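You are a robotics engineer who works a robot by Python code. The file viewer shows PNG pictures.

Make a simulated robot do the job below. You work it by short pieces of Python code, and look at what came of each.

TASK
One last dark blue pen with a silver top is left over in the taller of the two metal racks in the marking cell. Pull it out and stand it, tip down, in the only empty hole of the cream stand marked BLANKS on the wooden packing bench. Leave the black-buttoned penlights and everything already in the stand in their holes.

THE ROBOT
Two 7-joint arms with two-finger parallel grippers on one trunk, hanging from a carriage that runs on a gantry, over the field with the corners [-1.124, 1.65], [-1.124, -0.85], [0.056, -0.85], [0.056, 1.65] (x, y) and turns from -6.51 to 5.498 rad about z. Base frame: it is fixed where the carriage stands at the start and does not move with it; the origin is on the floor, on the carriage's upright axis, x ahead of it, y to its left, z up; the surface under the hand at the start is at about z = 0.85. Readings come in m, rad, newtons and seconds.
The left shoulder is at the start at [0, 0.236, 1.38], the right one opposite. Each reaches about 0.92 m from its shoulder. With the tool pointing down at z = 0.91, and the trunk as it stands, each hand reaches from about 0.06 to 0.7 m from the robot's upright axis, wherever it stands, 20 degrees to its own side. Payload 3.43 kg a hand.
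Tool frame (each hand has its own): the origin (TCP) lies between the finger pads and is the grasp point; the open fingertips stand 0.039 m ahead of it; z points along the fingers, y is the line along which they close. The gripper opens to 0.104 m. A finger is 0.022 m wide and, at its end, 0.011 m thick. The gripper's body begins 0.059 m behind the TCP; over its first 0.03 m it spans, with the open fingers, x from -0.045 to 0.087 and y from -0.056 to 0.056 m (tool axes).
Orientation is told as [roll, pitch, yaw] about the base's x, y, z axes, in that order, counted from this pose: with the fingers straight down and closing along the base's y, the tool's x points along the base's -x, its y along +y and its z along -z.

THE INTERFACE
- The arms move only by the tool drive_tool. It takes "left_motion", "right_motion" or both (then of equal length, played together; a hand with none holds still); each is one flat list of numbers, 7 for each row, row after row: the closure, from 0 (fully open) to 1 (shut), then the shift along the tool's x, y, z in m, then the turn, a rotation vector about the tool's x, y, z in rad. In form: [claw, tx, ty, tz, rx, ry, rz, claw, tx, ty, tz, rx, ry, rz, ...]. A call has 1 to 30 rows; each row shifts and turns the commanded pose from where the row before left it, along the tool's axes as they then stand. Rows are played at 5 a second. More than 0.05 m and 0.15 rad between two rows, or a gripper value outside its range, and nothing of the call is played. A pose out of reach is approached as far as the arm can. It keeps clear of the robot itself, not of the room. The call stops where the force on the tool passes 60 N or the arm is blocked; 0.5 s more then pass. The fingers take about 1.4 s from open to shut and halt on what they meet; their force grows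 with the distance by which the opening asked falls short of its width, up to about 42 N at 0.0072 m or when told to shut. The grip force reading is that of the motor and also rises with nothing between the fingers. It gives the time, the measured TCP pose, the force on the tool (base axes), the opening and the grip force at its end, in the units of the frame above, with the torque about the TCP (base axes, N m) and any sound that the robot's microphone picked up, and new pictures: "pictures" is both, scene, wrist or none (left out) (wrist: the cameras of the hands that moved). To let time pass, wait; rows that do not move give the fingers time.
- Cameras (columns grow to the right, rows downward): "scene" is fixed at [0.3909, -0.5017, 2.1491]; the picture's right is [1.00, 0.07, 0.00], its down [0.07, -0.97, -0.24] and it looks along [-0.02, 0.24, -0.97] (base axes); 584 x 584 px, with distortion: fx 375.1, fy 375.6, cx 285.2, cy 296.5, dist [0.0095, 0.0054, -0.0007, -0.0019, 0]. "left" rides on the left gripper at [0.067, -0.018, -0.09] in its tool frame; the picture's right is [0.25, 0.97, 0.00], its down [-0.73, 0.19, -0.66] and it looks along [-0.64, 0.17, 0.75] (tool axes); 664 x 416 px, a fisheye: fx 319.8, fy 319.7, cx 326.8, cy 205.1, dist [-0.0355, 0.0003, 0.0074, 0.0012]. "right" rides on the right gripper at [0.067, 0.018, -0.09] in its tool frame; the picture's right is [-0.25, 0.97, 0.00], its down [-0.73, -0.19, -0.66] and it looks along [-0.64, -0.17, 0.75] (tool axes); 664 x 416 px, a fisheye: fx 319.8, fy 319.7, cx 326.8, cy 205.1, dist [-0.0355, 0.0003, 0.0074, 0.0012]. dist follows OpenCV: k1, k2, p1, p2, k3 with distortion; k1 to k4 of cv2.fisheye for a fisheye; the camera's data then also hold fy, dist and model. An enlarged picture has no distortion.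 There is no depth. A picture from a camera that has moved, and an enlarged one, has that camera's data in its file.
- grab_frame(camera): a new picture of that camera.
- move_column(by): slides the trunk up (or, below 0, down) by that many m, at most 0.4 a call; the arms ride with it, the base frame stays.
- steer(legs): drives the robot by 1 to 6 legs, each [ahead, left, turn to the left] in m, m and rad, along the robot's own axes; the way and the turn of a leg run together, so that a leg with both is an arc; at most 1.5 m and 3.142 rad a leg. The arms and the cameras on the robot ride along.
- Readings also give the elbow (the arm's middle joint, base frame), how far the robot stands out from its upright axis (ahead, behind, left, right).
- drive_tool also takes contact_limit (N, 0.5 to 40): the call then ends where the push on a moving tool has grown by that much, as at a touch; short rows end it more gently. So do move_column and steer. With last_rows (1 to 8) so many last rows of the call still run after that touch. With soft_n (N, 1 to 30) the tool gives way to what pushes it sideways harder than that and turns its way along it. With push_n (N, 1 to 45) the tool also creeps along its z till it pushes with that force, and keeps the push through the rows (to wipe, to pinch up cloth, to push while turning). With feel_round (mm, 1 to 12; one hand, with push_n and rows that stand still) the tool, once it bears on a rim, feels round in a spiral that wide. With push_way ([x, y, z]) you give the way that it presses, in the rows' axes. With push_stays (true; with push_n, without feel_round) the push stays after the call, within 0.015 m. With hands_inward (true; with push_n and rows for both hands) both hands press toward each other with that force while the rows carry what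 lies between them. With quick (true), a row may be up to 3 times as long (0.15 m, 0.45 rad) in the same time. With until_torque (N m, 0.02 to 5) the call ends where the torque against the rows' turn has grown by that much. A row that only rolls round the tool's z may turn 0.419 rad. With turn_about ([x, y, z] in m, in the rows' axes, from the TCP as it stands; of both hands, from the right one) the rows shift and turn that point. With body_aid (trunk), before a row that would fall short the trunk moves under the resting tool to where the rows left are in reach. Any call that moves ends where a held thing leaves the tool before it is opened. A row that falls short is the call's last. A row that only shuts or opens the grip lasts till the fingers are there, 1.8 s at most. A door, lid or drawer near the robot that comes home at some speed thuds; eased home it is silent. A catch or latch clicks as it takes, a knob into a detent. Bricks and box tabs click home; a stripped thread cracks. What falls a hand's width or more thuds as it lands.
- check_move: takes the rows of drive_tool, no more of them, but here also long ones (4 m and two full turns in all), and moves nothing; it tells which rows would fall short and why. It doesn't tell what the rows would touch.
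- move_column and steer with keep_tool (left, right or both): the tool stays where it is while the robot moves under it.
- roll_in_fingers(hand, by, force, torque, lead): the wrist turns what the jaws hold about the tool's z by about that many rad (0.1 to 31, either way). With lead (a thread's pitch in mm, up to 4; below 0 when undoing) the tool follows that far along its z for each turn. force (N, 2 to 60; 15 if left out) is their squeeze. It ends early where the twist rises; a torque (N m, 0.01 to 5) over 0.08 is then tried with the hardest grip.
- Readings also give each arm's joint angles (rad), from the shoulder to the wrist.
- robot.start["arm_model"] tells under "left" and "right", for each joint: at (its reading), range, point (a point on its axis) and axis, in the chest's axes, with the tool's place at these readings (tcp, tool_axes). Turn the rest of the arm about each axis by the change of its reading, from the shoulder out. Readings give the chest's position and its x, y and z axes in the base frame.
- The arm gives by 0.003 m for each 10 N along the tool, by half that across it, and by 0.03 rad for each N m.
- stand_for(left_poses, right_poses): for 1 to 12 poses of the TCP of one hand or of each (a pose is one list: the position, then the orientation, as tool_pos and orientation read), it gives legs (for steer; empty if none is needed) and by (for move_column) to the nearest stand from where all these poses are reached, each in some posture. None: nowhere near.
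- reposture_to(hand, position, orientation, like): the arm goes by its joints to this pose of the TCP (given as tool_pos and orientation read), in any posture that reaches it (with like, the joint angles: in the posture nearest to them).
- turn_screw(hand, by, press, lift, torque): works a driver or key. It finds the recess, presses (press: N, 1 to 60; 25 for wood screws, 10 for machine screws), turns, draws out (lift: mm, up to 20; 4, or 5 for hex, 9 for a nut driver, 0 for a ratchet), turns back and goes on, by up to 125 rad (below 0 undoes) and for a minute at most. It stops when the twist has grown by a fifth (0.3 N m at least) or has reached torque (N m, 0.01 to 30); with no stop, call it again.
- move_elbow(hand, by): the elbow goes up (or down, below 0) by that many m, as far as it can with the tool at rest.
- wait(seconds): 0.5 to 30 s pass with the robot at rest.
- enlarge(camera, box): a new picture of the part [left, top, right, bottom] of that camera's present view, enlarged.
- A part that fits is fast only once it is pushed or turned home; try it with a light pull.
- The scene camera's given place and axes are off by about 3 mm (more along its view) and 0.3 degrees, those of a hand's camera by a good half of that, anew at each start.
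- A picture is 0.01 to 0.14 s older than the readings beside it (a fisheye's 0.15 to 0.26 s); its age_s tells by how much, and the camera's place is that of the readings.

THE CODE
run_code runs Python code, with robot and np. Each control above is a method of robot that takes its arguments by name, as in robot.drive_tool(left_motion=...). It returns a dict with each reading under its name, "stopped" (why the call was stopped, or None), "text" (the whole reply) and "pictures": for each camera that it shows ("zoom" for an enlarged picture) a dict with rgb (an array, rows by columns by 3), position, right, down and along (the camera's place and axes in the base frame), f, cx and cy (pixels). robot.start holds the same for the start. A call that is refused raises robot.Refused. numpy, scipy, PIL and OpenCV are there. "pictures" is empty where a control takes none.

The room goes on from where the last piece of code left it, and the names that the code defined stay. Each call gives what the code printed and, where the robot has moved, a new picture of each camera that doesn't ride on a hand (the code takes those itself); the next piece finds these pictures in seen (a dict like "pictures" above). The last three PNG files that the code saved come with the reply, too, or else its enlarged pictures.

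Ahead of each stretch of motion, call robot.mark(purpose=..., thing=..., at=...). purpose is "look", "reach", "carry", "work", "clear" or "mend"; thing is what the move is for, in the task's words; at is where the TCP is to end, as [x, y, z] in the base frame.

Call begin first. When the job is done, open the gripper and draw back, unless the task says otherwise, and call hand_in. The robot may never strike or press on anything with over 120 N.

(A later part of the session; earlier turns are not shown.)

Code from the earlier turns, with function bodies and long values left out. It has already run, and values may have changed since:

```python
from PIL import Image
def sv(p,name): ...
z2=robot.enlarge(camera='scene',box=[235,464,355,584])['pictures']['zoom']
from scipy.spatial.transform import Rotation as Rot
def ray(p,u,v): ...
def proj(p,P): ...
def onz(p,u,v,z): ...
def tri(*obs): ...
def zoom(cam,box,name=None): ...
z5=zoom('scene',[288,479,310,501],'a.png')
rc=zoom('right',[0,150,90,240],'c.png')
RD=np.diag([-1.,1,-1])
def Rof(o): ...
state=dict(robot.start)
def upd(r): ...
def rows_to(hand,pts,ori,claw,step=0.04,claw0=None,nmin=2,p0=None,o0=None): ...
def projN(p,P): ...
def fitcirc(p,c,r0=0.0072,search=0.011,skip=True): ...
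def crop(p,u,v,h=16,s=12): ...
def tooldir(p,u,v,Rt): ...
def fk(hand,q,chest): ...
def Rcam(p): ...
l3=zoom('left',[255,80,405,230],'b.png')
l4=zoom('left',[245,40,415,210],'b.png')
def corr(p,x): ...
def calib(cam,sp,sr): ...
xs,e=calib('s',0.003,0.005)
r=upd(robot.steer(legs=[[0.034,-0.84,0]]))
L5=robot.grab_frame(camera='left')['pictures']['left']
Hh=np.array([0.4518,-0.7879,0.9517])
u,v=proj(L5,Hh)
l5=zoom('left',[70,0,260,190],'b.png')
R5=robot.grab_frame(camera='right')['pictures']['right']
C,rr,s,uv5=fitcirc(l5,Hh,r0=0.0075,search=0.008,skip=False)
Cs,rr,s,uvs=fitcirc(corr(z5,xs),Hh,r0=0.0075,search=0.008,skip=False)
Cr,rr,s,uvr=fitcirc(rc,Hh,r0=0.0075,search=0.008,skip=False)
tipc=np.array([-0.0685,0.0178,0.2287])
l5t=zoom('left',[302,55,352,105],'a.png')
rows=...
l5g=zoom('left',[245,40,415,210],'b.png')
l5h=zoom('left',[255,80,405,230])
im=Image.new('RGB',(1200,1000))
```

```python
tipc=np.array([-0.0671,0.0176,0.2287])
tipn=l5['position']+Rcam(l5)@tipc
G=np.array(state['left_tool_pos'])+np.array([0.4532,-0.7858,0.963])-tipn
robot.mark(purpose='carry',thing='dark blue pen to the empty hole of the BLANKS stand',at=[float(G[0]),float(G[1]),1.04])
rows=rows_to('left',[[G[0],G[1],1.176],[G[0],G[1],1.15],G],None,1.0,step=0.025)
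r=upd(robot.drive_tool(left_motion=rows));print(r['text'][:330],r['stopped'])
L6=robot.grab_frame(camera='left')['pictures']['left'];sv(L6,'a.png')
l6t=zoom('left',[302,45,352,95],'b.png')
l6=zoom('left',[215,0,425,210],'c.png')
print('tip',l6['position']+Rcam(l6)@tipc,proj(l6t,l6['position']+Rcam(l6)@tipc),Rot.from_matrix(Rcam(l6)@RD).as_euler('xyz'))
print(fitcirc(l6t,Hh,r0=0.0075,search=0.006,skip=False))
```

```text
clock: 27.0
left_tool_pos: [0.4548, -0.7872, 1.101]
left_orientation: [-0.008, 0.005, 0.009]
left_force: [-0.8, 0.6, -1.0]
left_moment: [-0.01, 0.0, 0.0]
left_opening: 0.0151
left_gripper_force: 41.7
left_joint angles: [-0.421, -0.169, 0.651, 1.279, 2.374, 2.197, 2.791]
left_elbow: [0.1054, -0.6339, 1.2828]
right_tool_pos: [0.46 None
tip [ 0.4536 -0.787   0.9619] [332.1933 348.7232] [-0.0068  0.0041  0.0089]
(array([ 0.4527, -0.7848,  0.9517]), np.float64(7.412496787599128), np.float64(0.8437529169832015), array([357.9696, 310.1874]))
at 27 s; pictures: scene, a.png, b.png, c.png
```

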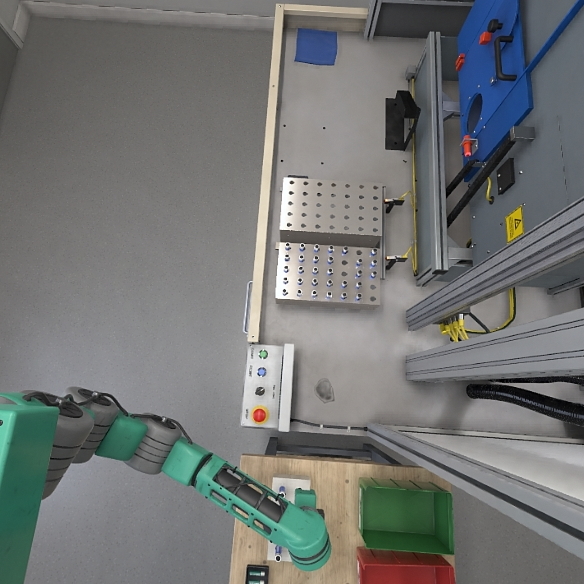

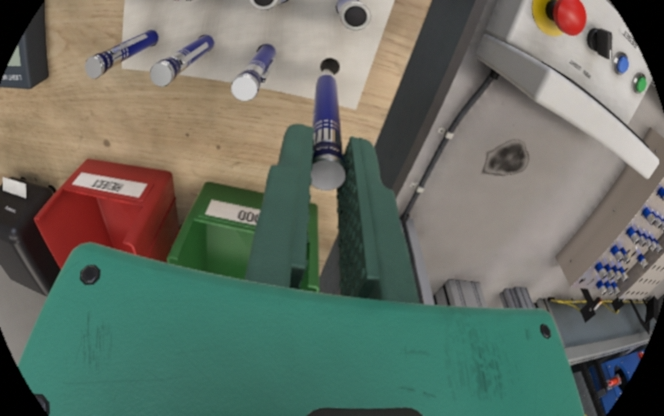

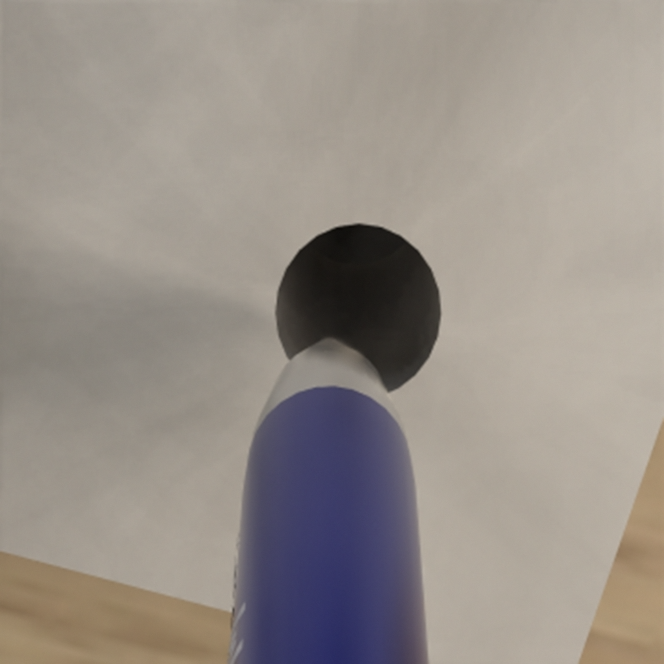

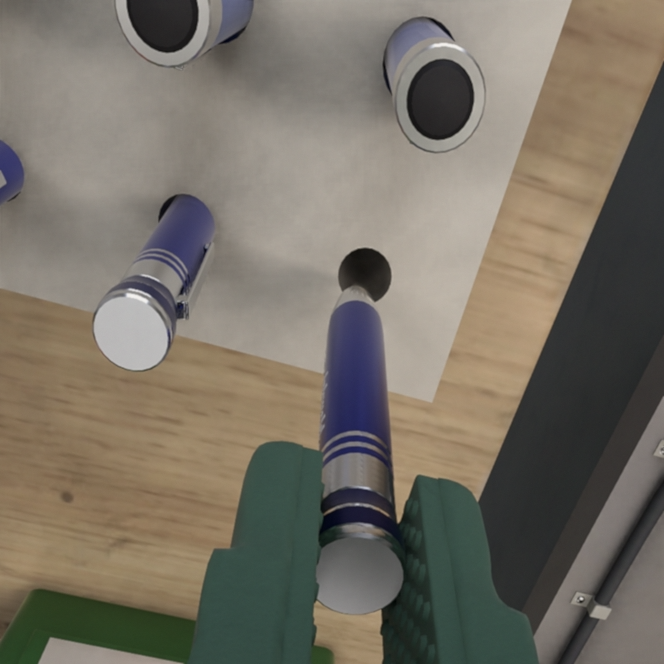

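```python
R6=Rof(state['left_orientation'])
steps=[[-0.0002,0.001,-0.002],[-0.0002,0.0009,-0.003],[-0.0001,0.0003,-0.004]]+[[0,0,-0.005]]*9+[[0,0,-0.004],[0,0,-0.003],[0,0,-0.002],[0,0,-0.002],[0,0,-0.0015],[0,0,-0.0015]]
rows=[]
for s in steps: rows+=[1.0,*map(float,R6.T@np.array(s)),0,0,0]
robot.mark(purpose='carry',thing='dark blue pen into the empty hole of the BLANKS stand',at=[0.454,-0.785,1.035])
r=upd(robot.drive_tool(left_motion=rows,contact_limit=4));print(r['text'][:520],r['stopped'])
L7=robot.grab_frame(camera='left')['pictures']['left'];sv(L7,'a.png')
l7=zoom('left',[215,0,425,210],'c.png')
print('tip',l7['position']+Rcam(l7)@tipc)
```

```text
clock: 30.7
left_tool_pos: [0.4529, -0.7853, 1.0417]
left_orientation: [-0.008, 0.002, 0.009]
left_force: [0.9, -0.5, -0.2]
left_moment: [0.01, -0.06, 0.03]
left_opening: 0.0151
left_gripper_force: 42.2
left_joint angles: [-0.417, -0.124, 0.527, 1.225, 2.491, 1.993, 2.902]
left_elbow: [0.1089, -0.6313, 1.2723]
right_tool_pos: [0.467, -1.1933, 1.3248]
right_orientation: [0.001, 0.001, 0.007]
right_force: [-0.5, -0.1, -0.1]
right_moment: [0.02, -0.02, 0.02]
right_opening: 0.104
right_gripper_force: 0.1
right_joint an stopped in row 16 (left hand): the force on the tool changed by as much as was asked; the commanded pose now lies on the row's line, as far along as the tool got
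tip [ 0.4534 -0.7847  0.9035]
at 31 s; pictures: scene, a.png, c.png
```

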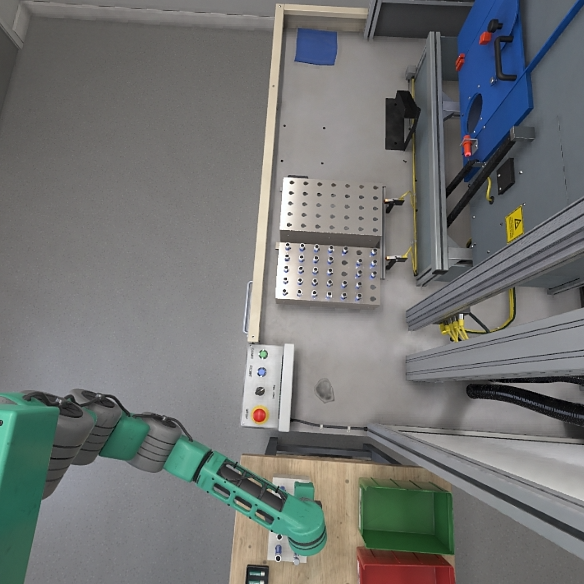

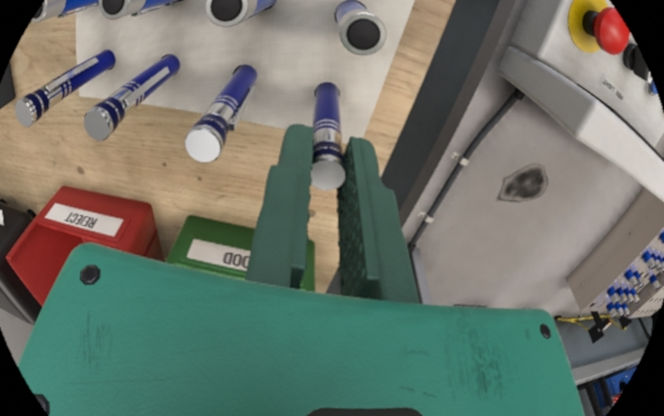

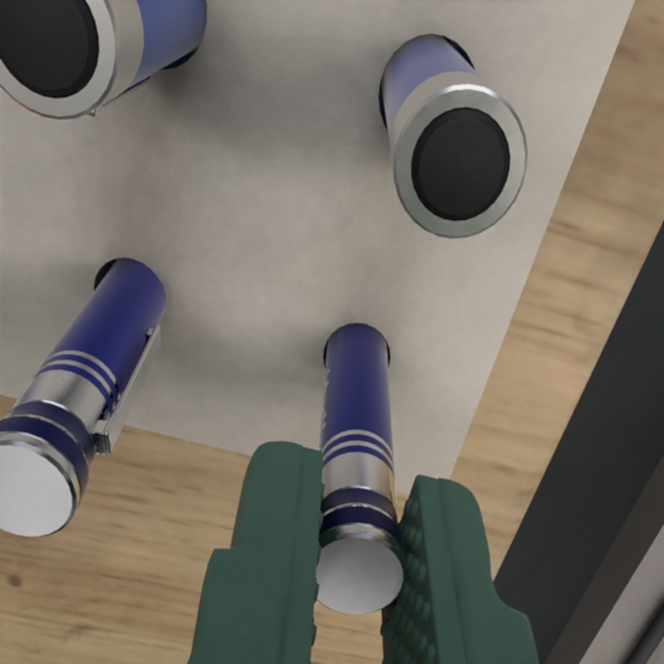

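```python
print(r['text'][520:])
print(l7['position'])
print('nb top',tri((l5,202,238),(l6,131.5,335),(l7,29,492)))
l7n=zoom('left',[170,100,250,180],'a.png');l7o=zoom('left',[288,125,368,205],'b.png')
for z in (1.03,1.034,1.038):
    c=onz(l7,29,492,z);print(z,'nb',fitcirc(l7n,c,r0=0.0068,search=0.002,skip=False)[:3])
    c=onz(l7,359,576,z);print(z,'own',fitcirc(l7o,c,r0=0.007,search=0.002,skip=False)[:3])
s7=zoom('scene',[275,470,325,520],'c.png')
```

```text
gles: [0.281, -0.452, 1.644, 0.864, 1.859, 2.848, 1.58]
right_elbow: [0.128, -1.0994, 1.3955]
left joints allow a turn about the tool's z of: [5.934, 0.0]
trunk travel left (down, up): [-0.58, 0.06]
robot x, y, heading: [0.038, -0.8353, 0.009]
stands out: [0.475, 0.149, 0.329, 0.425]
chest position: [0.0376, -0.8373, 1.5669]
chest axes: [[1.0, 0.007, 0.0001], [-0.007, 1.0, 0.0], [-0.0001, 0.0, 1.0]]
stopped in row 16 (left hand): the force on the tool changed by as much as was asked; the commanded pose now lies on the row's line, as far along as the tool got
[ 0.3869 -0.8012  1.1325]
nb top (array([ 0.4516, -0.8307,  1.0366]), [0.00011914566200159095, 0.0005542741239881142, 0.0006276762439205324])
1.03 nb (array([ 0.4566, -0.8335,  1.03  ]), np.float64(7.403834477693099), np.float64(0.921778781775193))
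1.03 own (array([ 0.4578, -0.7822,  1.03  ]), np.float64(6.965096118560312), np.float64(0.6866505759005201))
1.034 nb (array([ 0.4539, -0.8323,  1.034 ]), np.float64(7.110513549620752), np.float64(0.9211196221311968))
1.034 own (array([ 0.4553, -0.7834,  1.034 ]), np.float64(6.925640102615282), np.float64(0.7346091445202108))
1.038 nb (array([ 0.4511, -0.831 ,  1.038 ]), np.float64(6.81864994702071), np.float64(0.9208471684040123))
1.038 own (array([ 0.4525, -0.784 ,  1.038 ]), np.float64(6.608832051180892), np.float64(0.7397933350639128))
at 31 s; pictures: a.png, b.png, c.png
```

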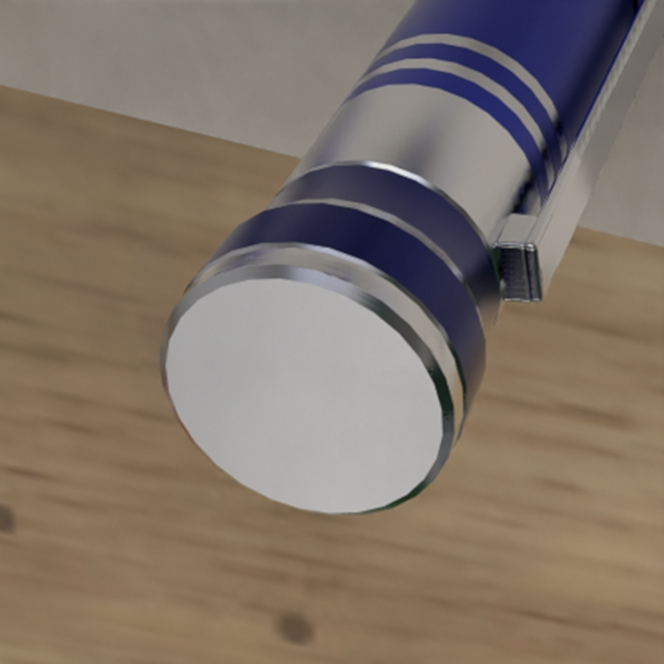

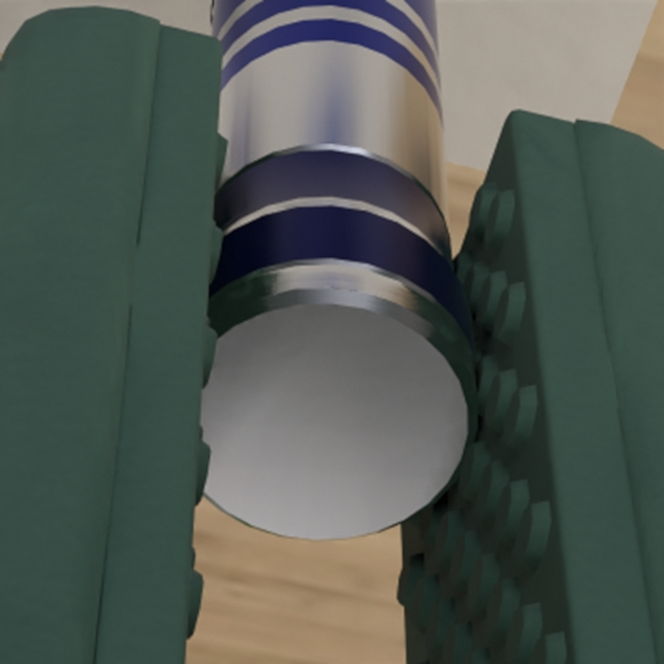

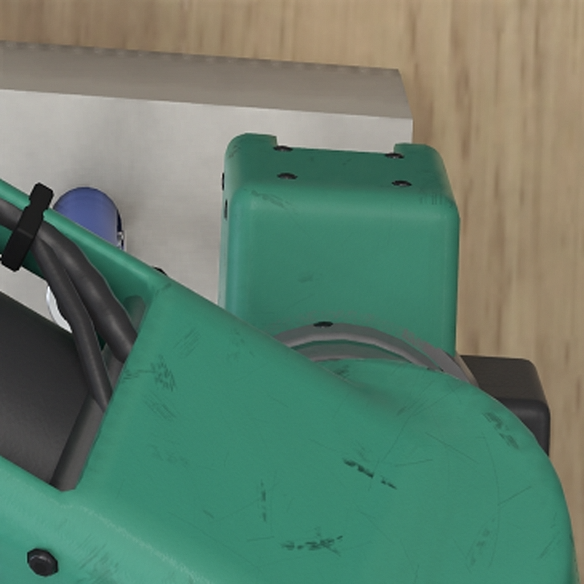

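```python
T=np.array(state['left_tool_pos']);E=[0.37,-0.71,1.16]
up=np.array(rows_to('left',[T+[0,0,0.05],T+[0,0,0.09],T+[0,0,0.115],E],None,0.72,step=0.022)).reshape(-1,7)
hgt=-np.cumsum(up[:,3]);k=int(np.argmax(hgt>0.06));up[k:,0]=np.linspace(0.72,0,len(up)-k)
rows=[0.72,0,0,0,0,0,0]*2+[float(x) for x in up.ravel()]
ck=robot.check_move(left_motion=rows)['text'];print(ck,up[:,0],hgt)
if 'every row' in ck:
    robot.mark(purpose='clear',thing='dark blue pen in the BLANKS stand',at=E)
    r=upd(robot.drive_tool(left_motion=rows));print(r['text'][:330],r['stopped'],r['text'][-200:])
    L8=robot.grab_frame(camera='left')['pictures']['left']
    l8=zoom('left',[130,0,350,220],'a.png')
    s8=zoom('scene',[235,464,355,584],'b.png');s9=zoom('scene',[265,160,405,320],'c.png')
```

```text
every row is in reach [0.72 0.72 0.72 0.72 0.72 0.72 0.63 0.54 0.45 0.36 0.27 0.18 0.09 0.  ] [0.0029 0.0111 0.0236 0.0396 0.0582 0.0781 0.096  0.1071 0.1128 0.1159
 0.1175 0.1183 0.1186 0.1187]
clock: 34.9
left_tool_pos: [0.3697, -0.7087, 1.1606]
left_orientation: [-0.003, 0.0, 0.008]
left_force: [-0.2, -0.2, 0.3]
left_moment: [0.0, -0.01, 0.0]
left_opening: 0.1042
left_gripper_force: 0.1
left_joint angles: [-0.316, -0.599, 0.838, 1.67, 2.192, 2.459, 2.505]
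left_elbow: [0.0219, -0.5935, 1.2819]
right_tool_pos: [0.4669, None  x, y, heading: [0.038, -0.8353, 0.009]
stands out: [0.475, 0.172, 0.336, 0.425]
chest position: [0.0375, -0.8373, 1.5669]
chest axes: [[1.0, 0.0071, -0.0001], [-0.0071, 1.0, 0.0], [0.0001, 0.0, 1.0]]
at 35 s; pictures: scene, a.png, b.png, c.png
```

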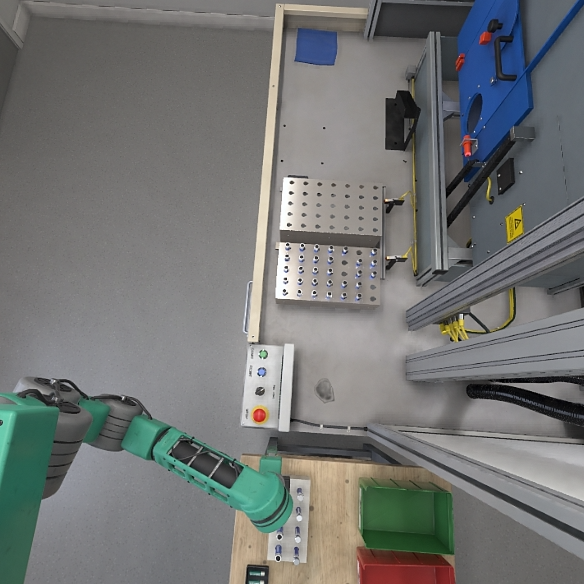

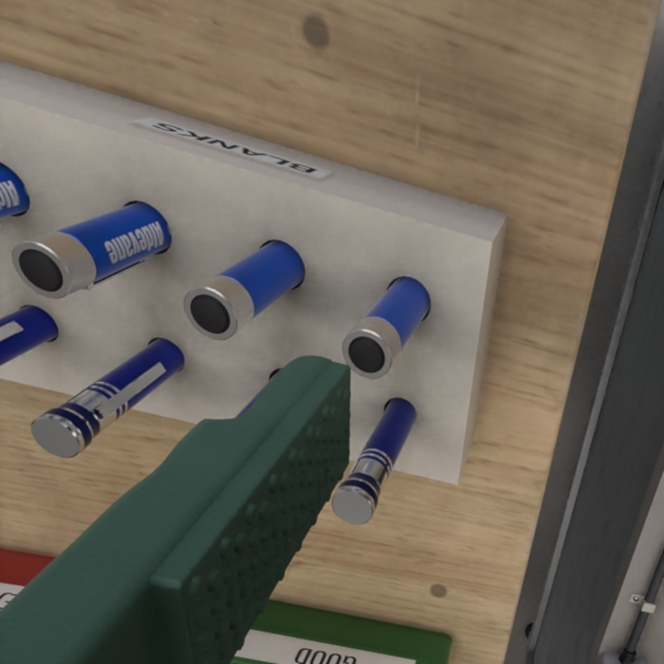

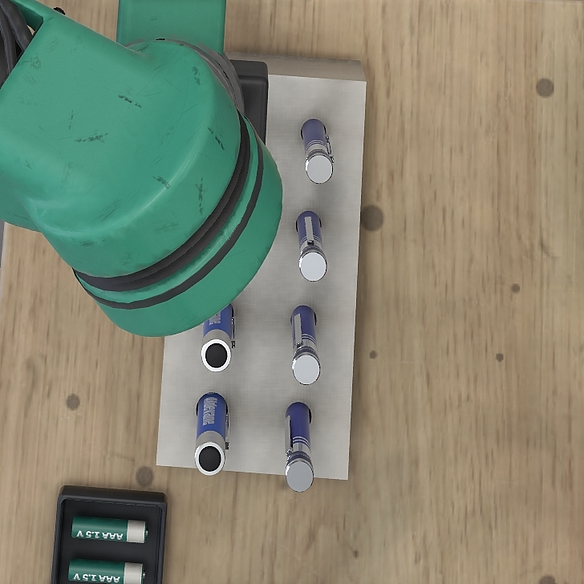

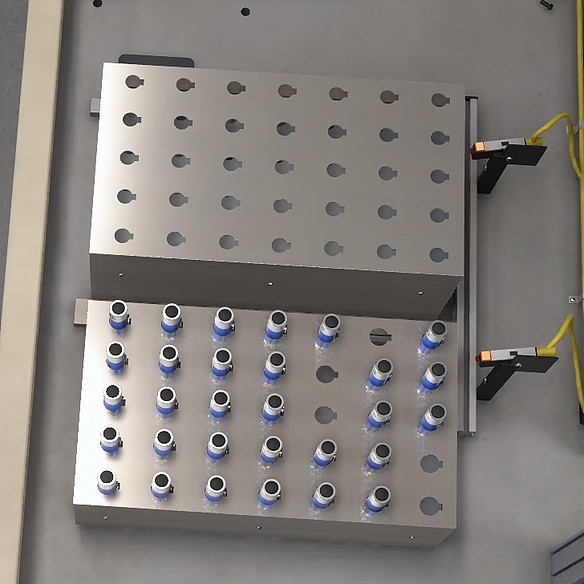

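Request:
hand_in()

```text
Handed in.
```

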